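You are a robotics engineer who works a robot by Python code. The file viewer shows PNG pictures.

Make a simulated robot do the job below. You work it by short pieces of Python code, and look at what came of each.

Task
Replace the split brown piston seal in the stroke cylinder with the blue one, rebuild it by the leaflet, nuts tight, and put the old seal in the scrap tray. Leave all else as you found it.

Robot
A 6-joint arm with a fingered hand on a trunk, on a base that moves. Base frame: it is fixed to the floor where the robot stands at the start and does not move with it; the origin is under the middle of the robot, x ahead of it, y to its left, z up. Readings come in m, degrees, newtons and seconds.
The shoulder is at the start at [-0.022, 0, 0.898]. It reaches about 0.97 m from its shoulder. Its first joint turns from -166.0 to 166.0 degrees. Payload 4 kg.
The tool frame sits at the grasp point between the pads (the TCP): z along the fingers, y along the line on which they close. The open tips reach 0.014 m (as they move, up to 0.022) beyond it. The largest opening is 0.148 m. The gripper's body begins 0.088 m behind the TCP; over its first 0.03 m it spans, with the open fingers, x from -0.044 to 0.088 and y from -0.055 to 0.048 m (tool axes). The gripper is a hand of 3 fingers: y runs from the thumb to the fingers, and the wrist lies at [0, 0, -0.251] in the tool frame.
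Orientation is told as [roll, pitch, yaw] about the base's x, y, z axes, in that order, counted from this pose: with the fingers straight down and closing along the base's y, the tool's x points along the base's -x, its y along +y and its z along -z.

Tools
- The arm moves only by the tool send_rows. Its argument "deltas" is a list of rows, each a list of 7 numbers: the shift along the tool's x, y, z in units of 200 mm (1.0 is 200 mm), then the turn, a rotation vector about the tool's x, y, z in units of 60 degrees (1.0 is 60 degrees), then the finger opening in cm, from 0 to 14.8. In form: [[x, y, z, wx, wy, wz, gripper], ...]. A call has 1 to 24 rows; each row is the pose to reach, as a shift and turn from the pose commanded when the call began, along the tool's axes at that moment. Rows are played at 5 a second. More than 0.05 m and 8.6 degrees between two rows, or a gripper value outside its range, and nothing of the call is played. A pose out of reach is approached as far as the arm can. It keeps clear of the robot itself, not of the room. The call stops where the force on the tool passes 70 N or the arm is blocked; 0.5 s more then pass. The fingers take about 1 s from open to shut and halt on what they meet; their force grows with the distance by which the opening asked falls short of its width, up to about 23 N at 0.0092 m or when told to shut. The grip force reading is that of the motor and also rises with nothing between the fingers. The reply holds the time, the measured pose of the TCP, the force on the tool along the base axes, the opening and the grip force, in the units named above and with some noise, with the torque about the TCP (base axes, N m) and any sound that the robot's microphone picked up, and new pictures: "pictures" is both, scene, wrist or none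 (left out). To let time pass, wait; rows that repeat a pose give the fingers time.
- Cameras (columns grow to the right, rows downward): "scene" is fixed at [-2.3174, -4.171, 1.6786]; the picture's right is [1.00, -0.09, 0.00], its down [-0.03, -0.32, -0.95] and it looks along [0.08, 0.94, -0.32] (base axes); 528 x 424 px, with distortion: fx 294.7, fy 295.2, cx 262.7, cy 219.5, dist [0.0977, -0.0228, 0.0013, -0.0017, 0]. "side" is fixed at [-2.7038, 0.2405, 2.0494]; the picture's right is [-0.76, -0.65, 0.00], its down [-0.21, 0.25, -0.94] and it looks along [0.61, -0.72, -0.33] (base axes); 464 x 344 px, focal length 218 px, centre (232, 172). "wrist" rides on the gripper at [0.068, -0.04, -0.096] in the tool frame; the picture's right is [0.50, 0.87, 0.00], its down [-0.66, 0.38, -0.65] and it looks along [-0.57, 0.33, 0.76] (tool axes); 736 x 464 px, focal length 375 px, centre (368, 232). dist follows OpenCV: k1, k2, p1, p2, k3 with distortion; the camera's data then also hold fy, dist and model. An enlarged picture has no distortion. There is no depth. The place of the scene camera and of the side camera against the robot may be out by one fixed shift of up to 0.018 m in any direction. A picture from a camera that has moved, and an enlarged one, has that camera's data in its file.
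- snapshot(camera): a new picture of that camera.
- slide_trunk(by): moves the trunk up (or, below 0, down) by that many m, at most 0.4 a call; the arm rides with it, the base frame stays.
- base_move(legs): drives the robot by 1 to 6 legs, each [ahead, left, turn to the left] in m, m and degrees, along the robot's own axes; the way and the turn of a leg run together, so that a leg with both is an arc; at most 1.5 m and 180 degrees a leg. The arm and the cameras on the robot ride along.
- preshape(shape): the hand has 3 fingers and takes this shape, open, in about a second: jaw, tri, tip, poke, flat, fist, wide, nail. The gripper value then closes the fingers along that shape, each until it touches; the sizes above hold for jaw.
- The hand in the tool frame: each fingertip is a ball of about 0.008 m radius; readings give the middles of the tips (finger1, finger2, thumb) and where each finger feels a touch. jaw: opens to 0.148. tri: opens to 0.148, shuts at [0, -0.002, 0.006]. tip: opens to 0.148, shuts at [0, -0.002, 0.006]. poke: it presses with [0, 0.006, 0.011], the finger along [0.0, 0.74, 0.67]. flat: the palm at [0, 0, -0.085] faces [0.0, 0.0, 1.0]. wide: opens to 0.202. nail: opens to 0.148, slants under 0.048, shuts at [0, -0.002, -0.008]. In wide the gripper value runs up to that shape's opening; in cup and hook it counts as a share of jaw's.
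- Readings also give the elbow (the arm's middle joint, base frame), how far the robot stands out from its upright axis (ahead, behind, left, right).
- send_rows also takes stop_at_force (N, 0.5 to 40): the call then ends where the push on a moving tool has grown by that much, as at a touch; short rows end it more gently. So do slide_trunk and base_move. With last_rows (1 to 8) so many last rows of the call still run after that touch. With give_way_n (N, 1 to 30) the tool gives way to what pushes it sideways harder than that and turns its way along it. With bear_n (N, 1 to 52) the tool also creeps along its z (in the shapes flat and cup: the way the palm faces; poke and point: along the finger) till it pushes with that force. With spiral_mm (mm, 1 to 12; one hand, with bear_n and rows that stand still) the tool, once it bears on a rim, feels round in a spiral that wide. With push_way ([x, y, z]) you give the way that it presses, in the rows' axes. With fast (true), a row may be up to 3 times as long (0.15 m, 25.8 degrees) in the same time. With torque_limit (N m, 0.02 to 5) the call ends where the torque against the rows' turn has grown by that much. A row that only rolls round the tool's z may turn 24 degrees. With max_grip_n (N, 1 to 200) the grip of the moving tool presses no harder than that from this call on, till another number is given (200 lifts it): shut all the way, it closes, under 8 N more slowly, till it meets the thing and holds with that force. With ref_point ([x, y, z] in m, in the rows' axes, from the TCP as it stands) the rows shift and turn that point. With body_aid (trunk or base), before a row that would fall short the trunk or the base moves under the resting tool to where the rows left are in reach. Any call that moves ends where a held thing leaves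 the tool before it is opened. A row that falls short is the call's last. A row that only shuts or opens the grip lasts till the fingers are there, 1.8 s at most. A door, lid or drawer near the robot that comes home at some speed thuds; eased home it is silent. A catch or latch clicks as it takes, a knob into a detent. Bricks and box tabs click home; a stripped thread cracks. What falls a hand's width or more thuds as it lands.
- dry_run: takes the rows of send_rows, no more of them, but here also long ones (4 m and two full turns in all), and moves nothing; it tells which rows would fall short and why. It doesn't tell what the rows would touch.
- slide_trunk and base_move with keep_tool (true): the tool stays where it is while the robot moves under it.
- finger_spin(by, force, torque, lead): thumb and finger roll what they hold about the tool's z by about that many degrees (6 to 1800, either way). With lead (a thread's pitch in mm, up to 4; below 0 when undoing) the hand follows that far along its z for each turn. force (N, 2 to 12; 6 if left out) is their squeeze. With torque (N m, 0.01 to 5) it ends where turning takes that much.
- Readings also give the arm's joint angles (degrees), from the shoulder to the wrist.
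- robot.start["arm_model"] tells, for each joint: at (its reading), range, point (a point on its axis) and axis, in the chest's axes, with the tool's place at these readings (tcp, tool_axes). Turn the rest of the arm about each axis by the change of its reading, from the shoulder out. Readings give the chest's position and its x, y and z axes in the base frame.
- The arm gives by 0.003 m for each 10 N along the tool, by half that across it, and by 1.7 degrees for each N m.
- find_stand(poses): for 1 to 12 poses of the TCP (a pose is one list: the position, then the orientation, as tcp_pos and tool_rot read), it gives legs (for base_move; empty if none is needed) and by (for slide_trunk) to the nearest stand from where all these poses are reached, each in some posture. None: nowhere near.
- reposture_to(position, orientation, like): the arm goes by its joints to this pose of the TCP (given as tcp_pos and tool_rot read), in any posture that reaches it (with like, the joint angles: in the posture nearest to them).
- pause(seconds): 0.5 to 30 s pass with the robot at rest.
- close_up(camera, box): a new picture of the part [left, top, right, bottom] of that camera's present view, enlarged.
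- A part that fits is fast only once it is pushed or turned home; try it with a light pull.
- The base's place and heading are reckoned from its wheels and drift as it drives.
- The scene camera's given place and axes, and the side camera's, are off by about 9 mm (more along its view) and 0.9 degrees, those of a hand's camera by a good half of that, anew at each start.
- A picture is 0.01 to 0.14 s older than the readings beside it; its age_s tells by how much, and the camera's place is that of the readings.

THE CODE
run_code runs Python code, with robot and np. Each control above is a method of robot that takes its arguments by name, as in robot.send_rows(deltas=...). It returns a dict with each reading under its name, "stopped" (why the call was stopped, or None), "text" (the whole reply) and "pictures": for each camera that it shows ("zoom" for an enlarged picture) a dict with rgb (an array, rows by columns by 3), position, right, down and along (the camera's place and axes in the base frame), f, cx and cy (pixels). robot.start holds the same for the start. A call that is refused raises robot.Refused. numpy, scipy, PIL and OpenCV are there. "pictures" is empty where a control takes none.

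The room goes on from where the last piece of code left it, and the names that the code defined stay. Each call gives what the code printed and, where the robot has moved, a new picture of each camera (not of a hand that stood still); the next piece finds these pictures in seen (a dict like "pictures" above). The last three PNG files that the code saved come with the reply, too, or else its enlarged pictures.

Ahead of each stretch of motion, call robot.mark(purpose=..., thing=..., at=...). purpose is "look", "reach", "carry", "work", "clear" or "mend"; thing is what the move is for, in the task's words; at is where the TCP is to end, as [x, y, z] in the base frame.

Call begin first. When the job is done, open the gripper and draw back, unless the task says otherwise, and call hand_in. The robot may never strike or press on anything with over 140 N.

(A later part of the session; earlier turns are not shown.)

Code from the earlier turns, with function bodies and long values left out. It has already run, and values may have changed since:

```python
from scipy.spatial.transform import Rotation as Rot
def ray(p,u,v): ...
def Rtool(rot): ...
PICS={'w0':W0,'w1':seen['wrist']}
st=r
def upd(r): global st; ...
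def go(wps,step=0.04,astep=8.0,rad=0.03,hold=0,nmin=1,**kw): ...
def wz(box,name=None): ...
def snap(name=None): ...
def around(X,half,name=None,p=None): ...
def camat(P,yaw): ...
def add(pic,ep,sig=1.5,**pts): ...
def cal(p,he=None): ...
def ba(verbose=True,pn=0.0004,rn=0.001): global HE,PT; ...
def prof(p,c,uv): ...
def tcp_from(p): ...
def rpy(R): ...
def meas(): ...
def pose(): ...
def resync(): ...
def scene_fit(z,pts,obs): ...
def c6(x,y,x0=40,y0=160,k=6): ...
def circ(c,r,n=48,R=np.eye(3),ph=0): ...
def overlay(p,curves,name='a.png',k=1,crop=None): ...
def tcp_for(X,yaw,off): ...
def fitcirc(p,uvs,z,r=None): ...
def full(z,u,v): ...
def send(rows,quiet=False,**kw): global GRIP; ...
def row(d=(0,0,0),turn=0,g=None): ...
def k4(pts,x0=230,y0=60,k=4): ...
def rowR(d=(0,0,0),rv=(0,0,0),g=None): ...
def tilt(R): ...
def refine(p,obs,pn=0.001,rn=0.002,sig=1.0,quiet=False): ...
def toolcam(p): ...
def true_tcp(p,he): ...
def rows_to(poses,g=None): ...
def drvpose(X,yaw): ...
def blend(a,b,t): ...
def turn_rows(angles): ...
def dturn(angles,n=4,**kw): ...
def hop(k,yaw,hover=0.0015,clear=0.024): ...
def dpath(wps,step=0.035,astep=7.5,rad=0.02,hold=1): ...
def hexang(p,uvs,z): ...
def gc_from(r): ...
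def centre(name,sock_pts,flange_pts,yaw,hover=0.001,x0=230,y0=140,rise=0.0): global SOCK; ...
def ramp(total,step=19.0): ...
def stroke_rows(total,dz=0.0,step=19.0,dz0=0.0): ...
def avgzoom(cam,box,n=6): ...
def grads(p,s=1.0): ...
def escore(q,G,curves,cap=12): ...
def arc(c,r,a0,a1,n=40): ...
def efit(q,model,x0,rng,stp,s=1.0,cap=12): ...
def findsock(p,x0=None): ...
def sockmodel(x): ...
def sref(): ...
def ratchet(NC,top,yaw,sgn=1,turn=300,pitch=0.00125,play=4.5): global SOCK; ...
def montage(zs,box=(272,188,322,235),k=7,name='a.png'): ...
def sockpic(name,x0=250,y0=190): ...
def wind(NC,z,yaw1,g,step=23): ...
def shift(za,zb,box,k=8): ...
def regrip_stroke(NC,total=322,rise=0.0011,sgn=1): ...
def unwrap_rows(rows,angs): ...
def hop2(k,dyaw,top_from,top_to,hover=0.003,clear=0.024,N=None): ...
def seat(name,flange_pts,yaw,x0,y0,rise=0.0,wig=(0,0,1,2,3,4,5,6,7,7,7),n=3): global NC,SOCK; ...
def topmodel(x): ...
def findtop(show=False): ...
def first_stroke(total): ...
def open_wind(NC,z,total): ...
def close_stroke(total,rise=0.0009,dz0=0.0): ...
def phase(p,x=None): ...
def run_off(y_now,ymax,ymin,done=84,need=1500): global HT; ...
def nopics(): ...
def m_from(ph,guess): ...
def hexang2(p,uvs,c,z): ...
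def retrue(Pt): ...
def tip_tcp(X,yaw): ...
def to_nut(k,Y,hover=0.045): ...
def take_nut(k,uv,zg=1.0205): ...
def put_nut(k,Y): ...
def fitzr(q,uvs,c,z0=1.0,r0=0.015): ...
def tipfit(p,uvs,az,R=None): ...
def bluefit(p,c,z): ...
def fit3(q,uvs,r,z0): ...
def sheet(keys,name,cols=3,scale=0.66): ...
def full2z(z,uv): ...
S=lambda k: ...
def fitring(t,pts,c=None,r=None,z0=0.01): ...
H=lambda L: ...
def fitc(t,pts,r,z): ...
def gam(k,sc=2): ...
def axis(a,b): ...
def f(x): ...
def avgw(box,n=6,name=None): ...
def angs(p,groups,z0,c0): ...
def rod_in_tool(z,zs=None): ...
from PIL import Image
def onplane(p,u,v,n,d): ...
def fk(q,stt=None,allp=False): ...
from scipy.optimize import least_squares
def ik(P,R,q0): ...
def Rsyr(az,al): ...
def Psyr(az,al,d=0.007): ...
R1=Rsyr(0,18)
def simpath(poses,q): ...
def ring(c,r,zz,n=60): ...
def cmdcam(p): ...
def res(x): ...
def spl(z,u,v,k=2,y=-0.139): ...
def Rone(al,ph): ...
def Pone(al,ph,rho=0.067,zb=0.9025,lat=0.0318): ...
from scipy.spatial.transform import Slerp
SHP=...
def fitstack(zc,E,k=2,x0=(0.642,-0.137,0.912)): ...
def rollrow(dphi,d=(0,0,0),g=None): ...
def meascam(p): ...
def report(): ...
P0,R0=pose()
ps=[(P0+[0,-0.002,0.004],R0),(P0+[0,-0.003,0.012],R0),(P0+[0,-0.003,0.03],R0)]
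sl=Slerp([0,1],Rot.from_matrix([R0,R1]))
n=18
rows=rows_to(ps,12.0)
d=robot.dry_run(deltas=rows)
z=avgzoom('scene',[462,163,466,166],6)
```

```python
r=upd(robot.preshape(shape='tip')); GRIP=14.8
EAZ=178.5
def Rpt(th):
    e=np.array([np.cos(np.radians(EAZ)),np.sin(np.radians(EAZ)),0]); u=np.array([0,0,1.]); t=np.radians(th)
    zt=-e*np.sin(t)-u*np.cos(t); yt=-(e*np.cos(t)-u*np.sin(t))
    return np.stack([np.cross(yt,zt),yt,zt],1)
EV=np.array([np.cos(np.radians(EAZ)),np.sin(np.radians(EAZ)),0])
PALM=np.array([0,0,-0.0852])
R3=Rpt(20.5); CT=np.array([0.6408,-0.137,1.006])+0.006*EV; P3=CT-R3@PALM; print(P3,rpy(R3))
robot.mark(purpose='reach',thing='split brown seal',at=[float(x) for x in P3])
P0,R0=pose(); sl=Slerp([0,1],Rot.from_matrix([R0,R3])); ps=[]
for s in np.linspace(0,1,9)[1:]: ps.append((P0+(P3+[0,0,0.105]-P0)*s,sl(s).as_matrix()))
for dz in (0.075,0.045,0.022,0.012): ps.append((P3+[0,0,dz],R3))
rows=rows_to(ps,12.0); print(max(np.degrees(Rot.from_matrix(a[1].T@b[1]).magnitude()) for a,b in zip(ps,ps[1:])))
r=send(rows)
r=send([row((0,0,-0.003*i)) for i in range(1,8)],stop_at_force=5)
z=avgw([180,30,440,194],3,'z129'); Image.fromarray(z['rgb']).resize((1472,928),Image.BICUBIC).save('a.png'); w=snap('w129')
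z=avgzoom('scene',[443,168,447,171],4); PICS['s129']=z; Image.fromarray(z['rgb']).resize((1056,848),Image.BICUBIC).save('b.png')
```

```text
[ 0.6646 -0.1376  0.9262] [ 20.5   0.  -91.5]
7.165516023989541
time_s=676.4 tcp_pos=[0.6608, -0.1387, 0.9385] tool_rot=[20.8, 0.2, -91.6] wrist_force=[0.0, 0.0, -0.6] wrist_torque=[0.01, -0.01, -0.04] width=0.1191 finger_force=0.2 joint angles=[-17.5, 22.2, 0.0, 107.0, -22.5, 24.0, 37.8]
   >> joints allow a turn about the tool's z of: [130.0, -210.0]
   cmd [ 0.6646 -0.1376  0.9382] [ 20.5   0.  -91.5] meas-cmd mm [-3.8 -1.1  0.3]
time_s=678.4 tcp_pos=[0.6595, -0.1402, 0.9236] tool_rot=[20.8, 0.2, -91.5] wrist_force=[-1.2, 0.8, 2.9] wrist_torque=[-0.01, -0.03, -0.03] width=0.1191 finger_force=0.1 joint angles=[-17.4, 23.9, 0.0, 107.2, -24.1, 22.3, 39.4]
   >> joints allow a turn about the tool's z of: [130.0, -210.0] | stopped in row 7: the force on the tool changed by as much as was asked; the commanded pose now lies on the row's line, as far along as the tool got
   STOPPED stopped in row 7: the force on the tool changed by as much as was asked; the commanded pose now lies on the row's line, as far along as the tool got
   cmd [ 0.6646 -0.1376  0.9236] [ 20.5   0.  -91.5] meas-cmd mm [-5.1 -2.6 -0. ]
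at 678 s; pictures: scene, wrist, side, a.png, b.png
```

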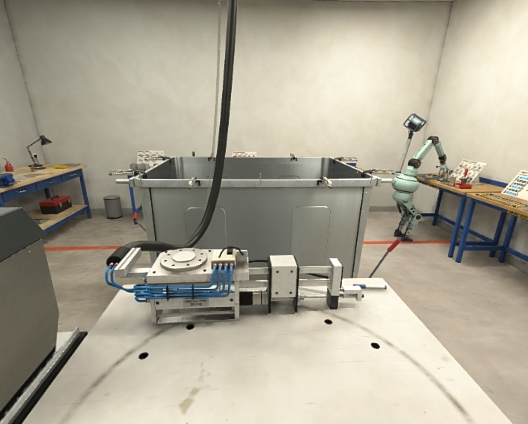

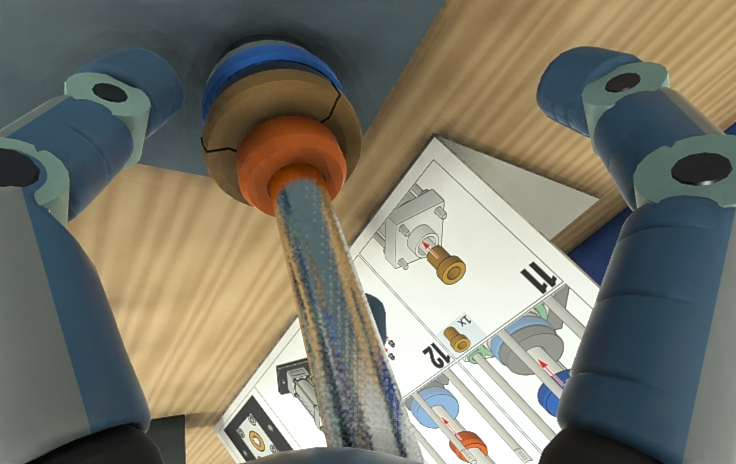

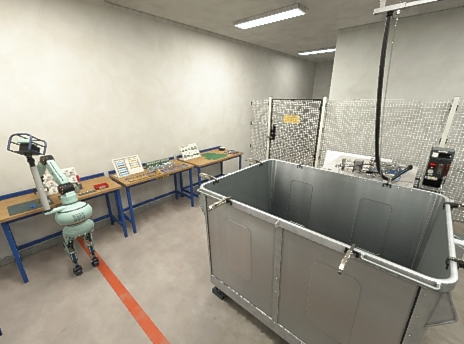

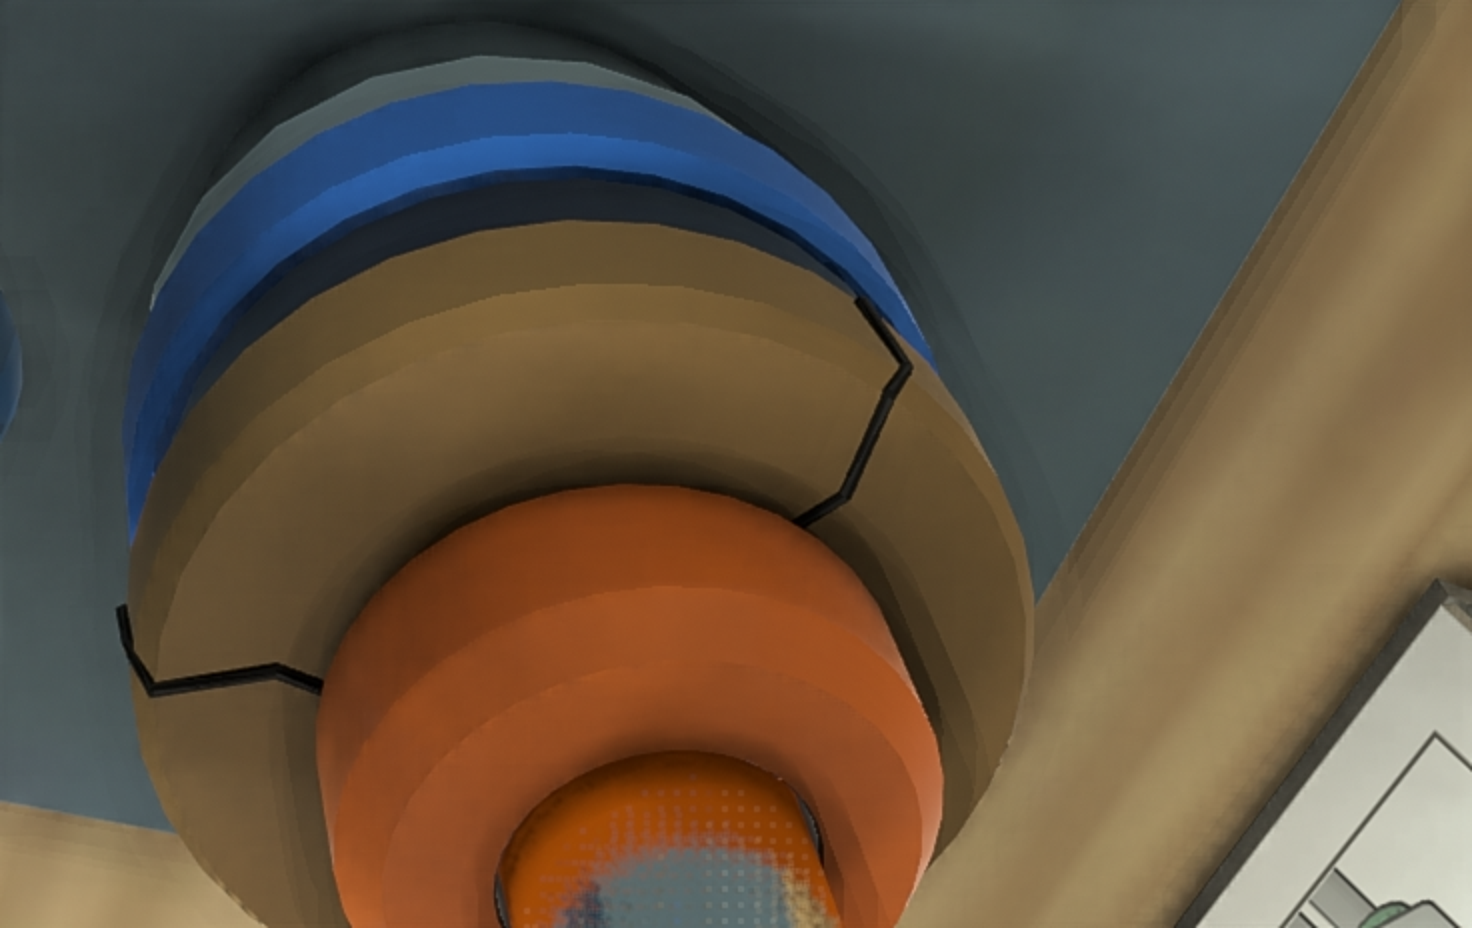

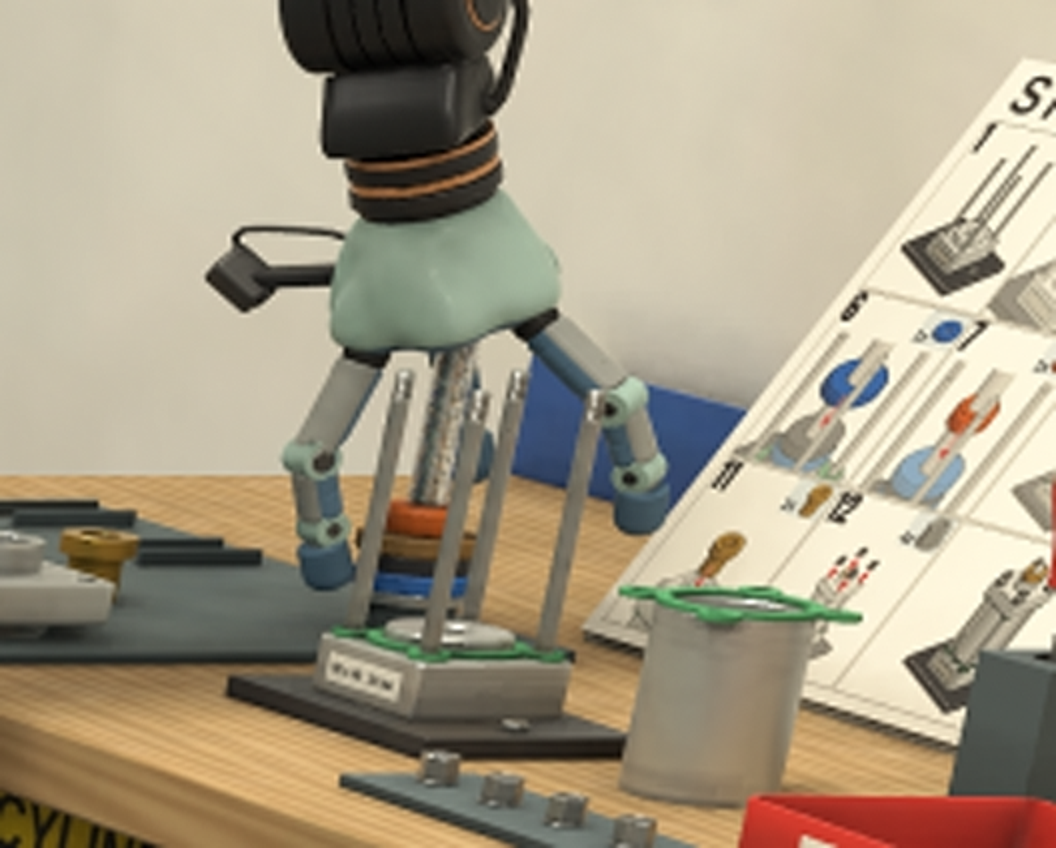

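```python
def fitstack2(zc,E,rodpts=None,zr=None,k=2,x0=(0.638,-0.139,0.912)):
    """centre of the brown seal's top and the lean; rodpts: silhouette points of the rod in picture zr"""
    def res(x):
        n=np.array([x[3],x[4],1.]); n/=np.linalg.norm(n); o=[]
        for nme,pts in E.items():
            c=x[:3]+n*SHP[nme][1]
            for u,v in pts:
                X=onplane(zc,(u+.5)/k-.5,(v+.5)/k-.5,n,c@n); o.append((np.linalg.norm(X-c)-SHP[nme][0])*1000)
        for u,v in (rodpts or []):
            oo,d=ray(zr,u,v); m=np.cross(d,n); m/=np.linalg.norm(m); o.append((abs((oo-x[:3])@m)-0.008)*2000)
        return np.r_[o,x[3]*3,x[4]*3]
    s=least_squares(res,np.r_[x0,0,0],x_scale=[.001]*3+[.01]*2); return s.x,np.std(s.fun)
E={'btop':[(385,860),(430,770),(540,690),(680,660),(790,690),(880,750),(922,840)],'bch':[(335,830),(400,690),(520,615),(660,586),(790,610),(890,690)],
'bbot':[(320,690),(380,585),(490,510),(625,484),(760,507),(860,575)],'sch':[(160,540),(270,400),(430,315),(620,283),(800,315),(905,365)],'sbot':[(190,415),(310,300),(470,235),(600,220),(740,240),(855,298)],'lch':[(170,330),(290,210),(430,150),(570,132),(720,165),(830,225)],'lbot':[(190,245),(290,150),(420,95),(550,82),(680,108),(780,155)]}
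x,e=fitstack2(meascam(PICS['z129']),E,[(277,215),(303,350),(327,440),(337,205),(381,335),(412,425)],meascam(PICS['w129']))
print(x[:3].round(4),np.degrees(x[3:]).round(1),e); XS=x[:3]; report()
P,R=meas(); n=np.array([x[3],x[4],1.]); n/=np.linalg.norm(n); print('rod top in tool',(R.T@(XS+n*0.0945-P)*1000).round(1))
```

```text
[ 0.6363 -0.138   0.9098] [-0.2  0.1] 0.4353676542761445
f1 rel [58.4 55.9 20.6] thumb tip rel [-38.6  -0.7 -15.9] tips [[0.059, 0.0339, 0.0058], [-0.0591, 0.0334, 0.0049], [-0.0003, -0.0683, 0.0058]]
rod top in tool [  2.1   6.6 -83.8]
at 678 s; pictures: none, as the robot has not moved
```

```python
robot.mark(purpose='work',thing='split brown seal',at=[0.66,-0.138,0.92])
PIV=np.array([0.002,0.001,-0.085])
def tiltrow(dth,d=(0,0,0),g=None):
    P0,R0=pose(); R=Rpt(20.5+dth)@Rpt(20.5).T@R0
    return rows_to([(P0+R0@PIV+np.array(d)-R@PIV,R)],g)[0]
rows=[tiltrow(-1,(0,0,-0.002),11.9),tiltrow(-2,(0,0,-0.0045),11.7),tiltrow(-2,(0,0,-0.007),11.6)]
r=send(rows+[rows[-1]]*3); report(); w=snap('w130')
```

```text
time_s=679.6 tcp_pos=[0.6569, -0.1389, 0.9207] tool_rot=[18.8, 0.2, -91.5] wrist_force=[-1.5, -1.2, 14.1] wrist_torque=[0.11, 0.16, 0.04] width=0.1131 finger_force=0.0 joint angles=[-17.2, 24.6, 0.0, 105.9, -20.1, 24.5, 35.5]
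   >> mean force: [-2.21, -1.04, 14.31] | joints allow a turn about the tool's z of: [130.0, -210.0]
   cmd [ 0.6618 -0.1376  0.9157] [ 18.5   0.  -91.5] meas-cmd mm [-4.9 -1.3  5. ]
f1 rel [55.  55.4 16. ] thumb tip rel [-40.1   1.6 -16.2] tips [[0.0572, 0.0328, 0.006], [-0.0572, 0.0325, 0.0044], [0.0008, -0.0662, 0.0061]]
at 680 s; pictures: scene, wrist, side
```

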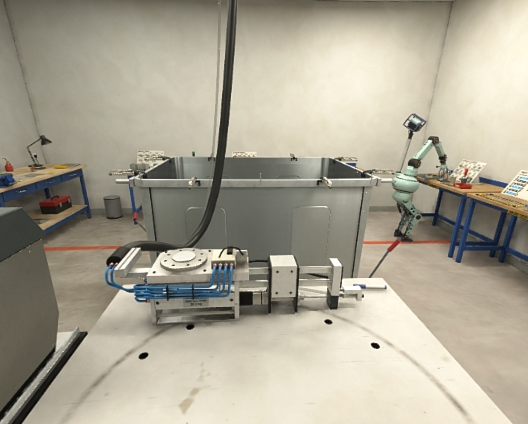

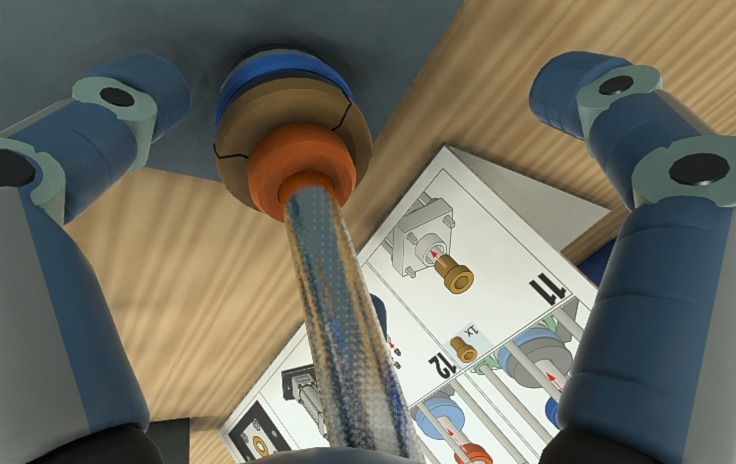

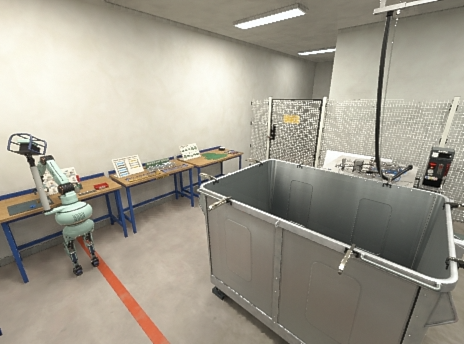

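```python
rows=[tiltrow(-0.8,(0,0,-0.001),10.8),tiltrow(-1.6,(0,0,-0.002),9.8),tiltrow(-1.6,(0,0,-0.002),9.0)]
r=send(rows+[rows[-1]]*3); report(); w=snap('w131')
z=avgw([160,30,400,181],3,'z131'); Image.fromarray(z['rgb']).save('a.png')
z=avgzoom('scene',[443,170,447,173],4); PICS['s131']=z; Image.fromarray(z['rgb']).crop((110,150,310,310)).resize((1000,800),Image.BICUBIC).save('b.png')
```

```text
time_s=681.5 tcp_pos=[0.654, -0.1377, 0.919] tool_rot=[17.3, 0.5, -91.6] wrist_force=[-1.0, -2.2, 18.2] wrist_torque=[0.15, 0.36, 0.02] width=0.0902 finger_force=0.2 joint angles=[-17.1, 24.9, 0.0, 105.1, -17.1, 26.1, 32.6]
   >> mean force: [-1.16, -1.4, 18.64] | joints allow a turn about the tool's z of: [140.0, -200.0]
   cmd [ 0.6596 -0.1375  0.913 ] [ 16.9   0.  -91.5] meas-cmd mm [-5.6 -0.2  6. ]
f1 rel [45.9 45.1 12.1] thumb tip rel [-31.    2.5 -12.3] tips [[0.0456, 0.0265, 0.0057], [-0.0452, 0.0258, 0.0059], [0.0006, -0.0529, 0.0061]]
at 682 s; pictures: scene, wrist, side, a.png, b.png
```

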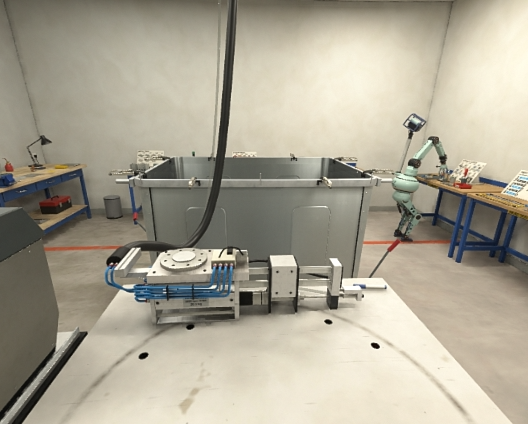

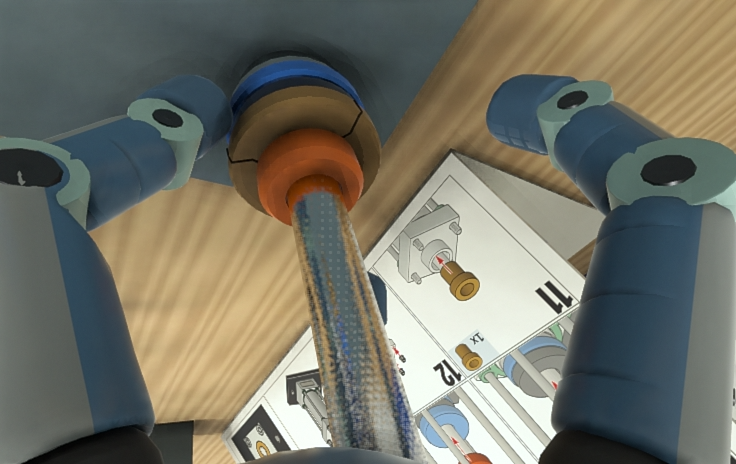

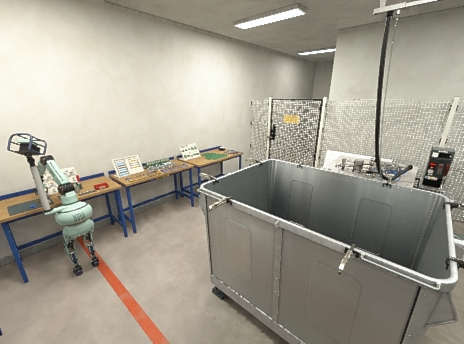

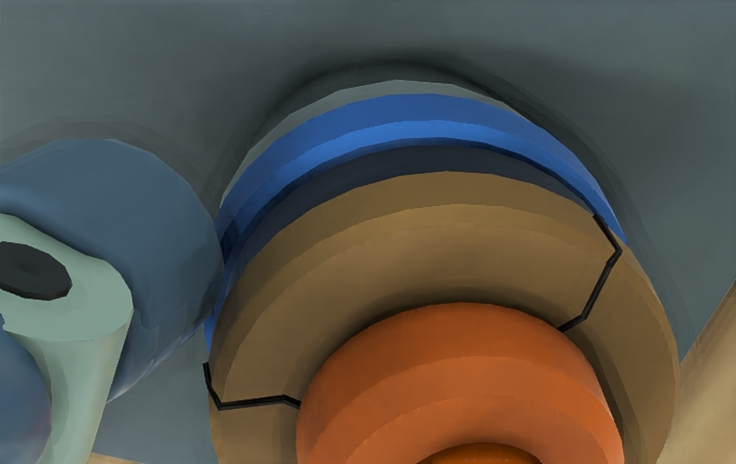

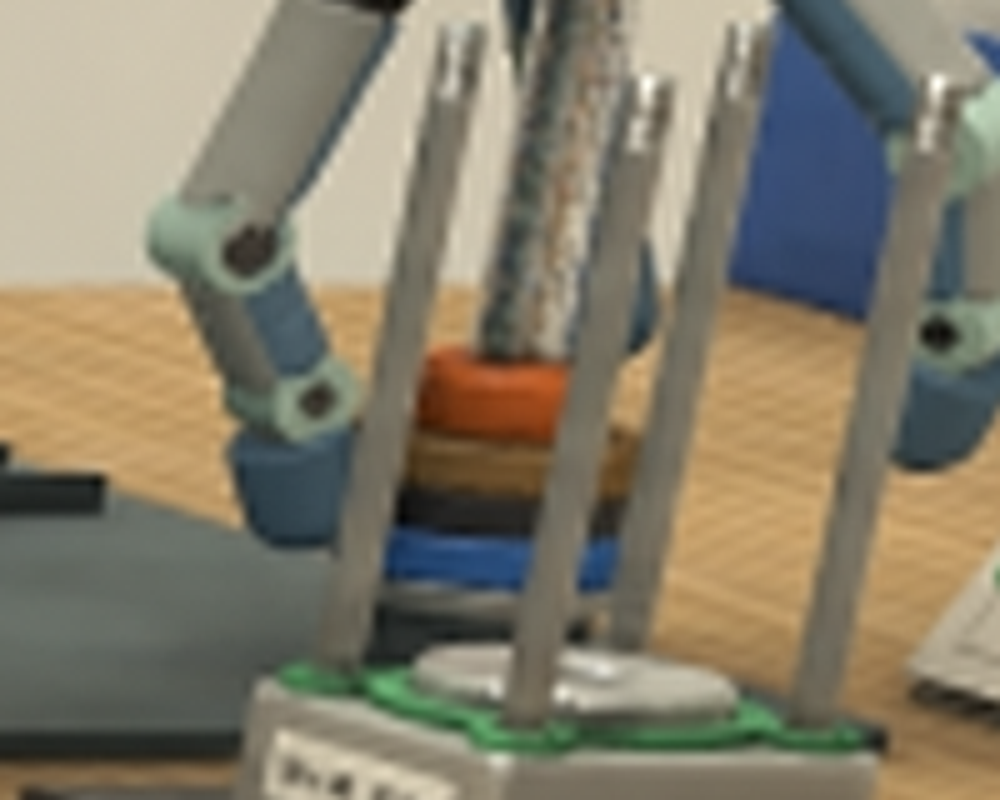

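```python
rows=[tiltrow(0,(0,0,-0.0005),8.6),tiltrow(0,(0,0,-0.001),8.1)]
r=send(rows+[rows[-1]]*3); report(); w=snap('w132')
z=avgw([160,30,400,181],3,'z132'); Image.fromarray(z['rgb']).save('a.png')
```

```text
time_s=682.7 tcp_pos=[0.6537, -0.138, 0.9189] tool_rot=[17.2, 0.4, -91.6] wrist_force=[-2.9, -1.6, 19.7] wrist_torque=[0.14, 0.37, 0.07] width=0.0819 finger_force=0.0 joint angles=[-17.0, 24.9, 0.0, 105.0, -17.1, 26.2, 32.5]
   >> mean force: [-3.05, -1.23, 19.14] | touch: [-, -, [-0.0002, -0.0443, 0.0047]] | joints allow a turn about the tool's z of: [140.0, -200.0]
   cmd [ 0.6596 -0.1375  0.912 ] [ 16.9   0.  -91.5] meas-cmd mm [-5.9 -0.5  6.9]
f1 rel [42.6 40.6 11.4] thumb tip rel [-28.5   1.6 -10.9] tips [[0.0413, 0.0236, 0.0052], [-0.0408, 0.0247, 0.0055], [0.0001, -0.0498, 0.0056]]
   touch rel [-23.6   1.1  -8.5]
at 683 s; pictures: scene, wrist, side, a.png
```

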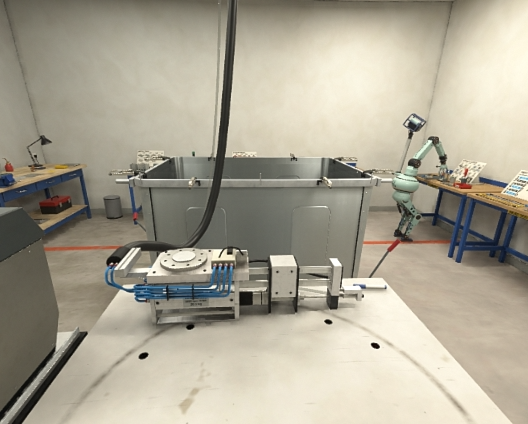

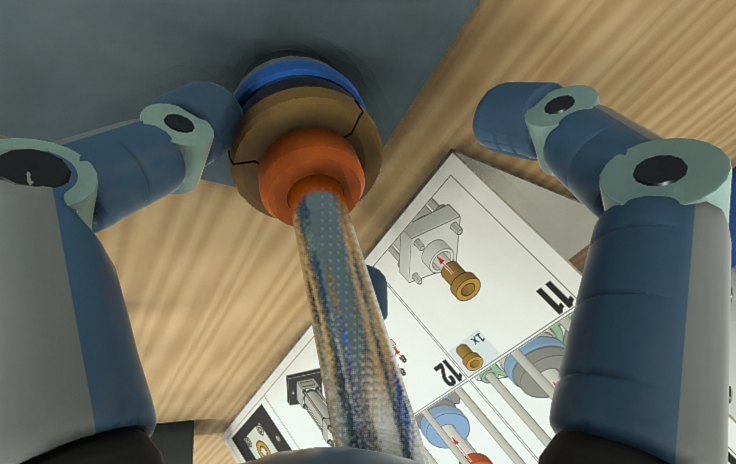

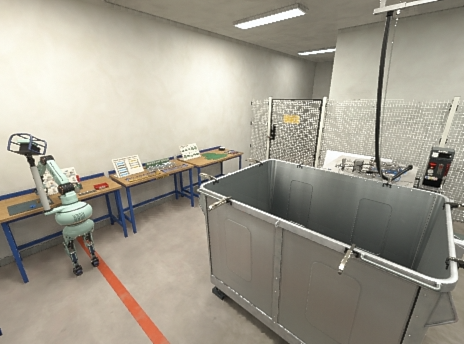

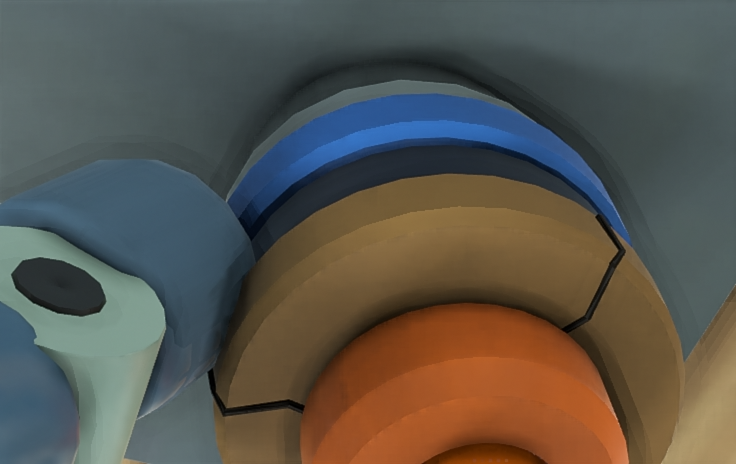

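```python
rows=[tiltrow(0,(0,0,-0.0005),7.7),tiltrow(0,(0,0,-0.001),7.2)]
r=send(rows+[rows[-1]]*3); report(); w=snap('w133')
z=avgw([160,30,400,181],3,'z133'); Image.fromarray(z['rgb']).save('a.png')
```

```text
time_s=684.4 tcp_pos=[0.6535, -0.1379, 0.9197] tool_rot=[16.6, 0.4, -91.4] wrist_force=[-6.3, -2.2, 21.5] wrist_torque=[0.17, 0.69, 0.02] width=0.0741 finger_force=0.0 joint angles=[-17.0, 25.0, 0.0, 104.8, -16.2, 26.7, 31.6]
   >> mean force: [-5.15, -2.11, 21.35] | touch: [-, -, [0.0006, -0.0418, 0.0055]] | joints allow a turn about the tool's z of: [140.0, -200.0]
   cmd [ 0.6596 -0.1375  0.911 ] [ 16.9   0.  -91.5] meas-cmd mm [-6.1 -0.4  8.7]
f1 rel [40.9 37.1 10.1] thumb tip rel [-26.3   1.3  -9.4] tips [[0.0375, 0.0219, 0.0066], [-0.0374, 0.0221, 0.0053], [0.0, -0.0472, 0.0061]]
   touch rel [-21.3   1.8  -7.3]
at 684 s; pictures: scene, wrist, side, a.png
```

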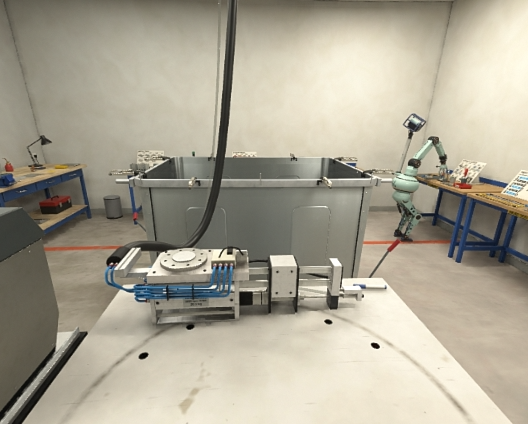

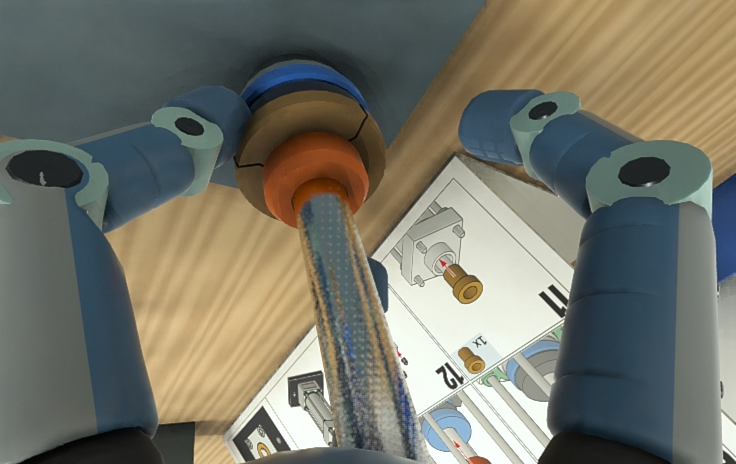

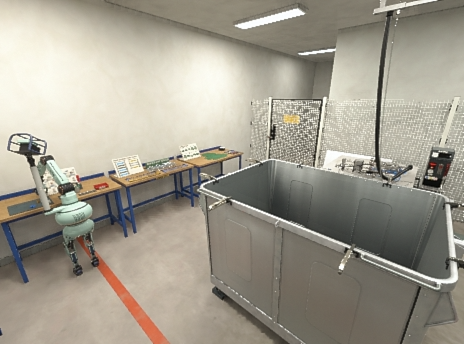

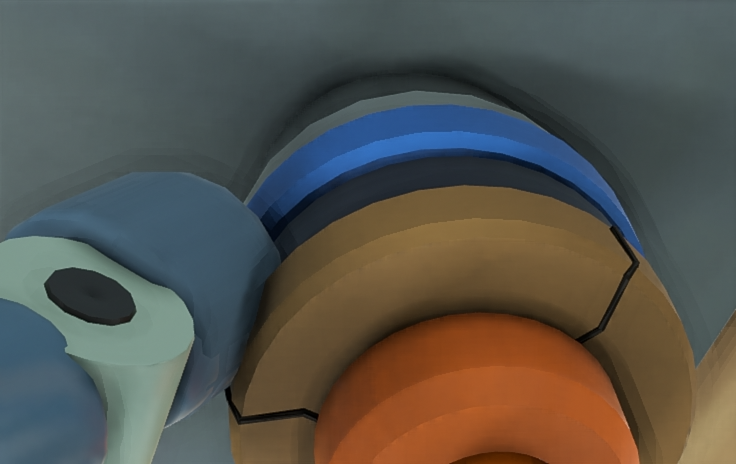

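```python
def solveF():
    P,R=meas(); F=np.array(st.get('mean force') or st['wrist_force']); T=np.array(st['wrist_torque']); t=st.get('touch')
    if not t or t[2] is None: return
    C=R@np.array([0,0.001,-0.084]); B=R@np.array(t[2])
    k=(T[1]-C[2]*F[0]+C[0]*F[2]); a=B[2]-C[2]; b=-(B[0]-C[0]); print('   Bx = %.1f %+.2f*Bz'%(k/a,-b/a))
rows=[tiltrow(0.2,(0,0,-0.001),6.7),tiltrow(0.3,(0,0,-0.002),6.1)]
r=send(rows+[rows[-1]]*3); report(); solveF(); w=snap('w134')
z=avgw([160,30,400,181],3,'z134'); Image.fromarray(z['rgb']).save('a.png')
```

```text
time_s=685.9 tcp_pos=[0.6508, -0.1366, 0.9183] tool_rot=[16.5, 0.4, -91.4] wrist_force=[-8.5, -2.7, 23.5] wrist_torque=[0.17, 0.8, 0.03] width=0.0654 finger_force=0.0 joint angles=[-17.1, 25.1, 0.0, 104.9, -16.1, 26.8, 31.6]
   >> mean force: [-8.83, -2.21, 24.04] | touch: [-, -, [0.0, -0.039, 0.007]] | joints allow a turn about the tool's z of: [140.0, -200.0]
   cmd [ 0.66   -0.1375  0.9091] [ 17.2   0.  -91.5] meas-cmd mm [-9.2  0.9  9.2]
f1 rel [34.7 33.8  8.9] thumb tip rel [-25.4   2.5 -10.9] tips [[0.0328, 0.0187, 0.0054], [-0.0333, 0.0199, 0.0061], [-0.0001, -0.0438, 0.0073]]
   touch rel [-20.9   2.4  -9.3]
   Bx = -9.8 +0.13*Bz
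at 686 s; pictures: scene, wrist, side, a.png
```

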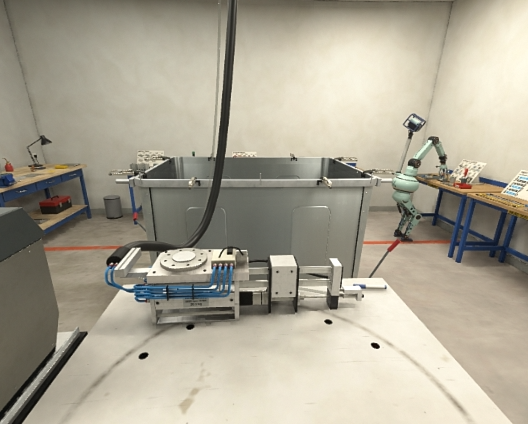

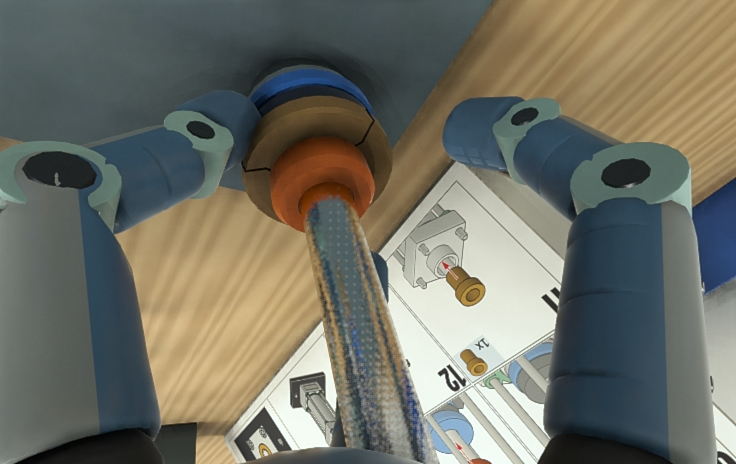

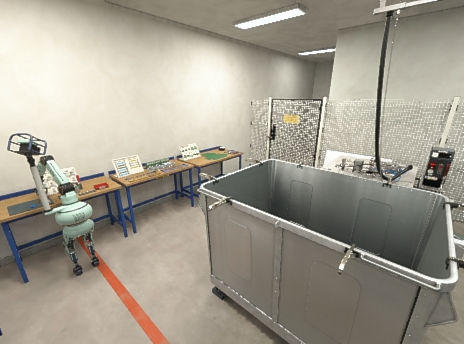

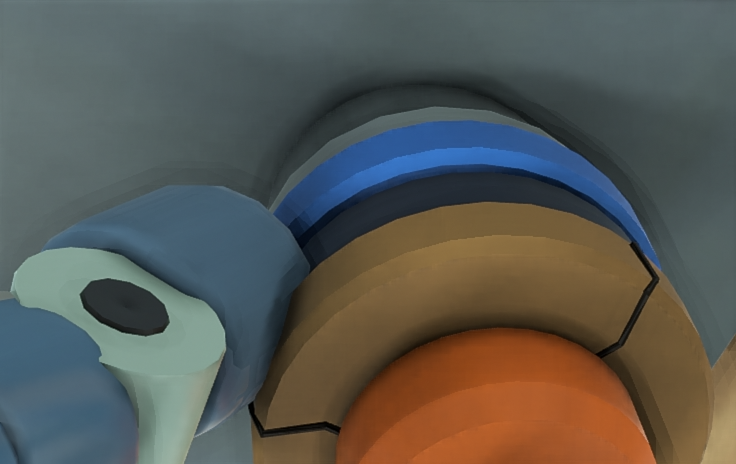

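```python
rows=[tiltrow(-0.7,(0.0005,0,0),5.7),tiltrow(-1.4,(0.001,0,0),5.3),tiltrow(-2.0,(0.0015,0,0),4.9)]
r=send(rows+[rows[-1]]*3); report(); solveF(); w=snap('w135')
z=avgw([160,30,400,181],3,'z135'); Image.fromarray(z['rgb']).save('a.png')
z=avgzoom('scene',[443,170,447,173],4); PICS['s135']=z; Image.fromarray(z['rgb']).crop((110,150,310,310)).resize((1000,800),Image.BICUBIC).save('b.png')
```

```text
time_s=687.6 tcp_pos=[0.65, -0.1382, 0.9167] tool_rot=[15.2, 0.4, -91.4] wrist_force=[-9.9, -1.9, 23.1] wrist_torque=[0.14, 0.32, 0.04] width=0.0539 finger_force=12.3 joint angles=[-16.9, 25.4, 0.0, 104.0, -14.4, 28.3, 29.9]
   >> mean force: [-10.2, -1.0, 23.62] | touch: [[0.0158, 0.0041, 0.0091], -, [0.0, -0.0381, 0.0045]] | joints allow a turn about the tool's z of: [140.0, -200.0]
   cmd [ 0.6586 -0.1374  0.9083] [ 15.2   0.  -91.5] meas-cmd mm [-8.6 -0.8  8.4]
f1 rel [21.9 16.3  8.8] thumb tip rel [-25.8   0.6 -10.5] tips [[0.0167, 0.008, 0.0004], [-0.016, 0.01, 0.0011], [-0.0003, -0.0427, 0.0065]]
   touch rel [20.4 15.5 -0.7]
   touch rel [-21.9   0.8  -7.4]
   Bx = -6.8 +0.15*Bz
at 688 s; pictures: scene, wrist, side, a.png, b.png
```

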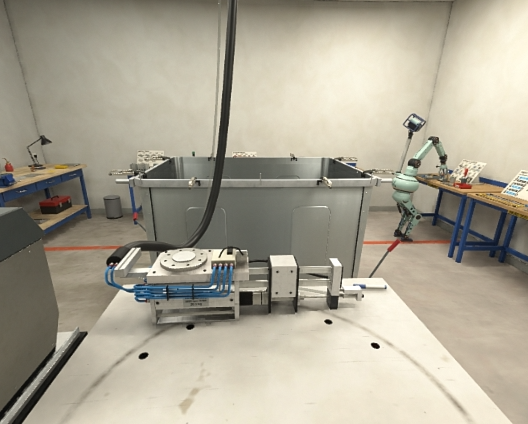

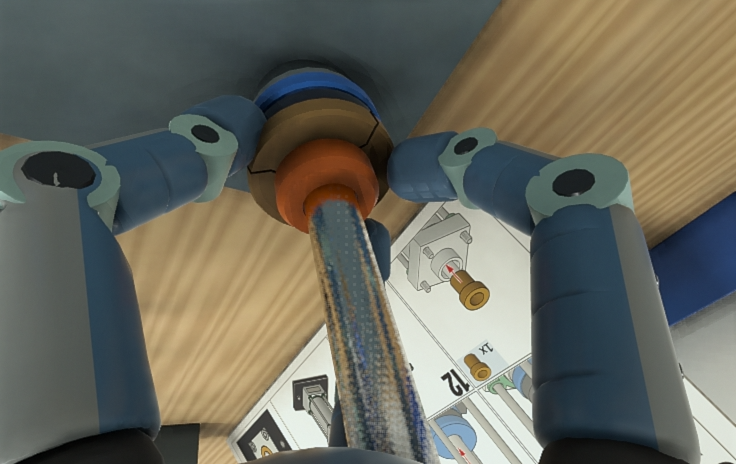

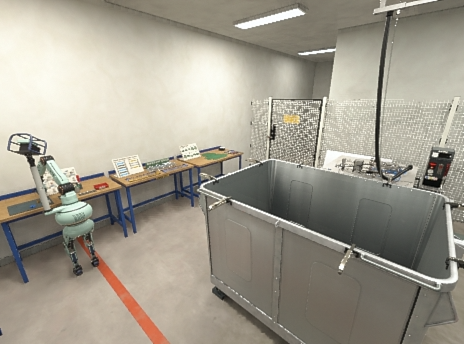

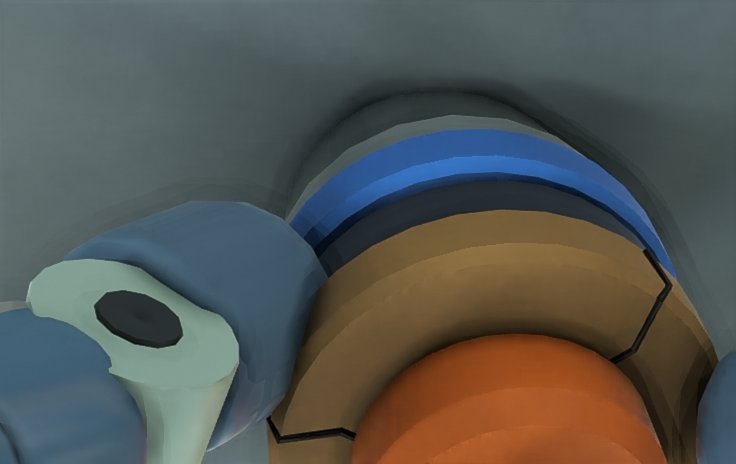

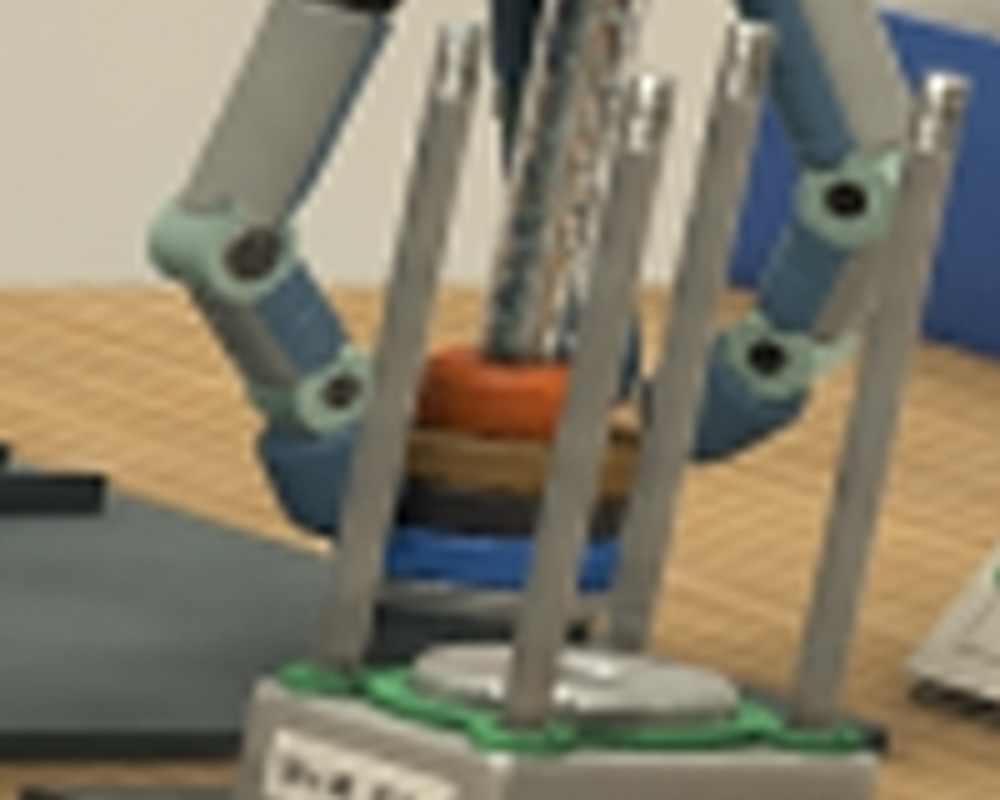

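```python
rows=[tiltrow(0,(0,0,-0.0015),4.4),tiltrow(0,(0,0,-0.003),3.6),tiltrow(0,(0,0,-0.003),2.8)]
r=send(rows+[rows[-1]]*3); report(); w=snap('w136')
z=avgw([200,40,440,191],3,'z136'); Image.fromarray(z['rgb']).save('a.png')
z=avgzoom('scene',[443,170,447,173],4); PICS['s136']=z; Image.fromarray(z['rgb']).crop((110,150,310,310)).resize((1000,800),Image.BICUBIC).save('b.png')
```

```text
time_s=688.9 tcp_pos=[0.6498, -0.1382, 0.9167] tool_rot=[15.3, 0.5, -91.3] wrist_force=[-11.1, -0.5, 30.5] wrist_torque=[0.14, 0.39, 0.05] width=0.0517 finger_force=23.1 joint angles=[-16.8, 25.5, 0.0, 104.0, -14.3, 28.2, 29.7]
   >> mean force: [-10.78, -0.49, 30.87] | touch: [[0.0154, 0.0049, 0.0102], [-0.0137, 0.0058, 0.0106], [0.0001, -0.0371, 0.0053]] | joints allow a turn about the tool's z of: [140.0, -200.0]
   cmd [ 0.6586 -0.1374  0.9053] [ 15.2   0.  -91.5] meas-cmd mm [-8.8 -0.8 11.4]
f1 rel [23.7 14.2  9.4] thumb tip rel [-24.1   0.7  -9.5] tips [[0.0146, 0.0102, 0.0004], [-0.0138, 0.0114, 0.0008], [-0.0001, -0.0406, 0.0059]]
   touch rel [21.2 15.1 -1.5]
   touch rel [ 21.5 -14.   -1.9]
   touch rel [-20.9   0.8  -8. ]
at 689 s; pictures: scene, wrist, side, a.png, b.png
```

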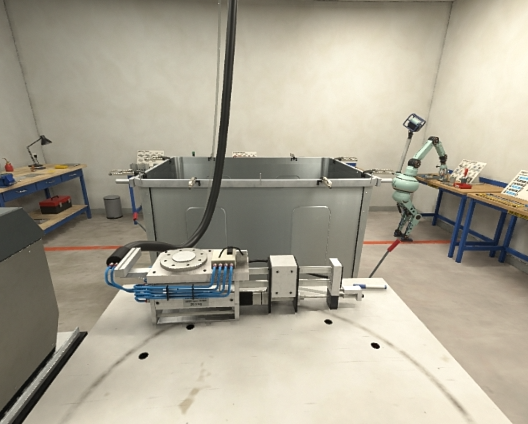

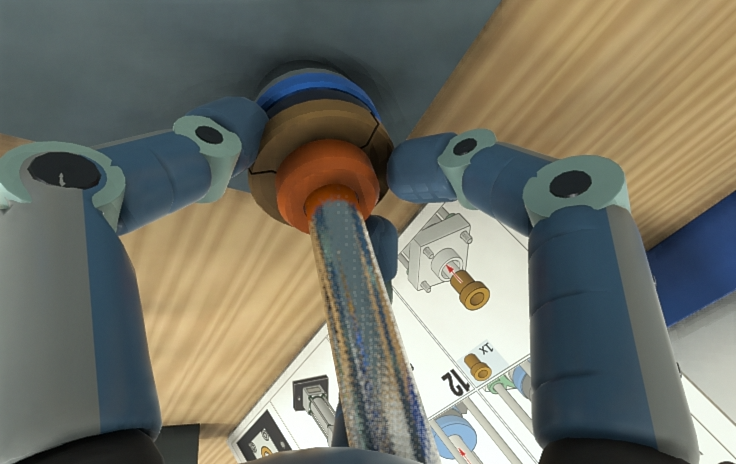

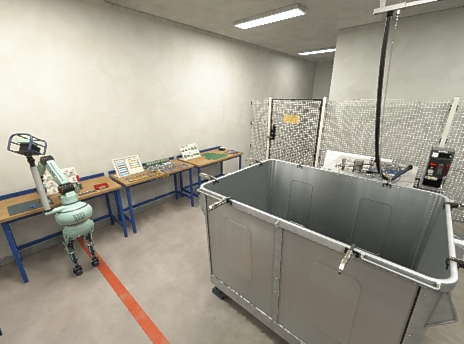

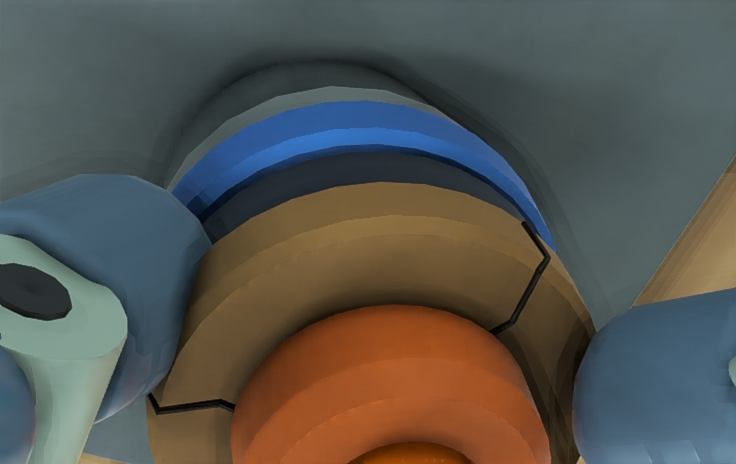

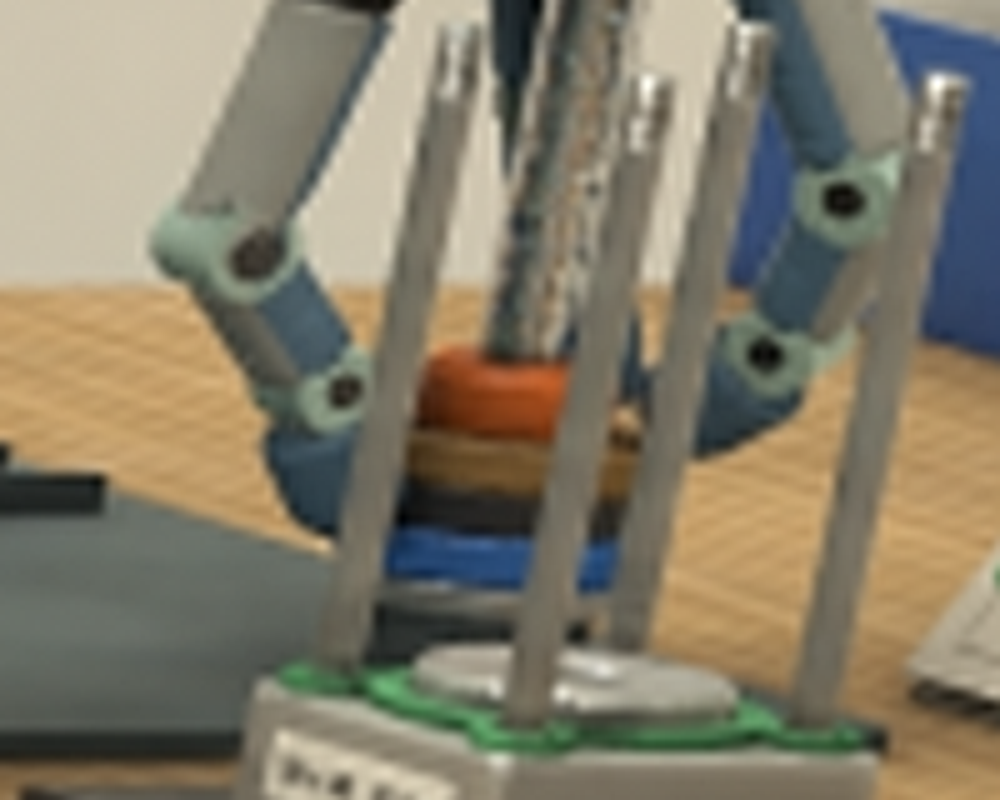

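```python
for k in range(2):
    rows=[tiltrow(-0.3,(0,0,0.0017)),tiltrow(-0.6,(0,0,0.0035))]
    r=send(rows+[rows[-1]]*2); report()
    z=avgw([200,40,440,191],3,'z137%d'%k); Image.fromarray(z['rgb']).save('ac'[k]+'.png')
    if r['stopped']: break
z=avgzoom('scene',[443,170,447,173],4); PICS['s137']=z; Image.fromarray(z['rgb']).crop((110,150,310,310)).resize((1000,800),Image.BICUBIC).save('b.png')
```

```text
time_s=689.8 tcp_pos=[0.6498, -0.1382, 0.9168] tool_rot=[15.2, 0.4, -91.2] wrist_force=[-9.4, 0.2, 23.7] wrist_torque=[0.19, 0.3, 0.05] width=0.0514 finger_force=23.4 joint angles=[-16.8, 25.4, 0.0, 103.9, -14.1, 28.5, 29.5]
   >> mean force: [-9.21, -0.42, 23.58] | touch: [[0.0154, 0.0036, 0.01], [-0.0129, 0.0062, 0.0097], [0.0006, -0.038, 0.0047]] | joints allow a turn about the tool's z of: [140.0, -200.0]
   cmd [ 0.6578 -0.1374  0.9086] [ 14.6   0.  -91.5] meas-cmd mm [-8.  -0.8  8.2]
f1 rel [23.7 14.2  9.4] thumb tip rel [-24.2   0.6  -9.3] tips [[0.0146, 0.0102, 0.0004], [-0.0138, 0.0114, 0.0008], [-0.0001, -0.0406, 0.0059]]
   touch rel [19.9 15.2 -1.6]
   touch rel [ 21.7 -13.2  -0.8]
   touch rel [-22.    1.3  -7.5]
time_s=690.7 tcp_pos=[0.6497, -0.1385, 0.9174] tool_rot=[14.4, 0.3, -91.8] wrist_force=[-10.3, 0.7, 15.5] wrist_torque=[0.15, 0.21, 0.04] width=0.0502 finger_force=23.1 joint angles=[-16.8, 25.6, 0.0, 103.3, -13.6, 29.7, 29.4]
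   >> mean force: [-10.45, 0.05, 16.76] | touch: [[0.0145, 0.0055, 0.0101], [-0.013, 0.0074, 0.0089], [-0.0001, -0.036, 0.0054]] | joints allow a turn about the tool's z of: [140.0, -200.0] | heard: pop
   cmd [ 0.6569 -0.1374  0.9119] [ 14.    0.  -91.5] meas-cmd mm [-7.2 -1.1  5.5]
f1 rel [23.8 13.8  9.9] thumb tip rel [-23.9   0.2  -8.4] tips [[0.0146, 0.0102, 0.0004], [-0.0125, 0.0116, 0.0012], [-0.0006, -0.0401, 0.0062]]
   touch rel [21.7 13.8 -0.7]
   touch rel [ 22.3 -13.7   0.8]
   touch rel [-20.1   0.6  -6.6]
at 691 s; pictures: scene, wrist, side, a.png, c.png, b.png
```

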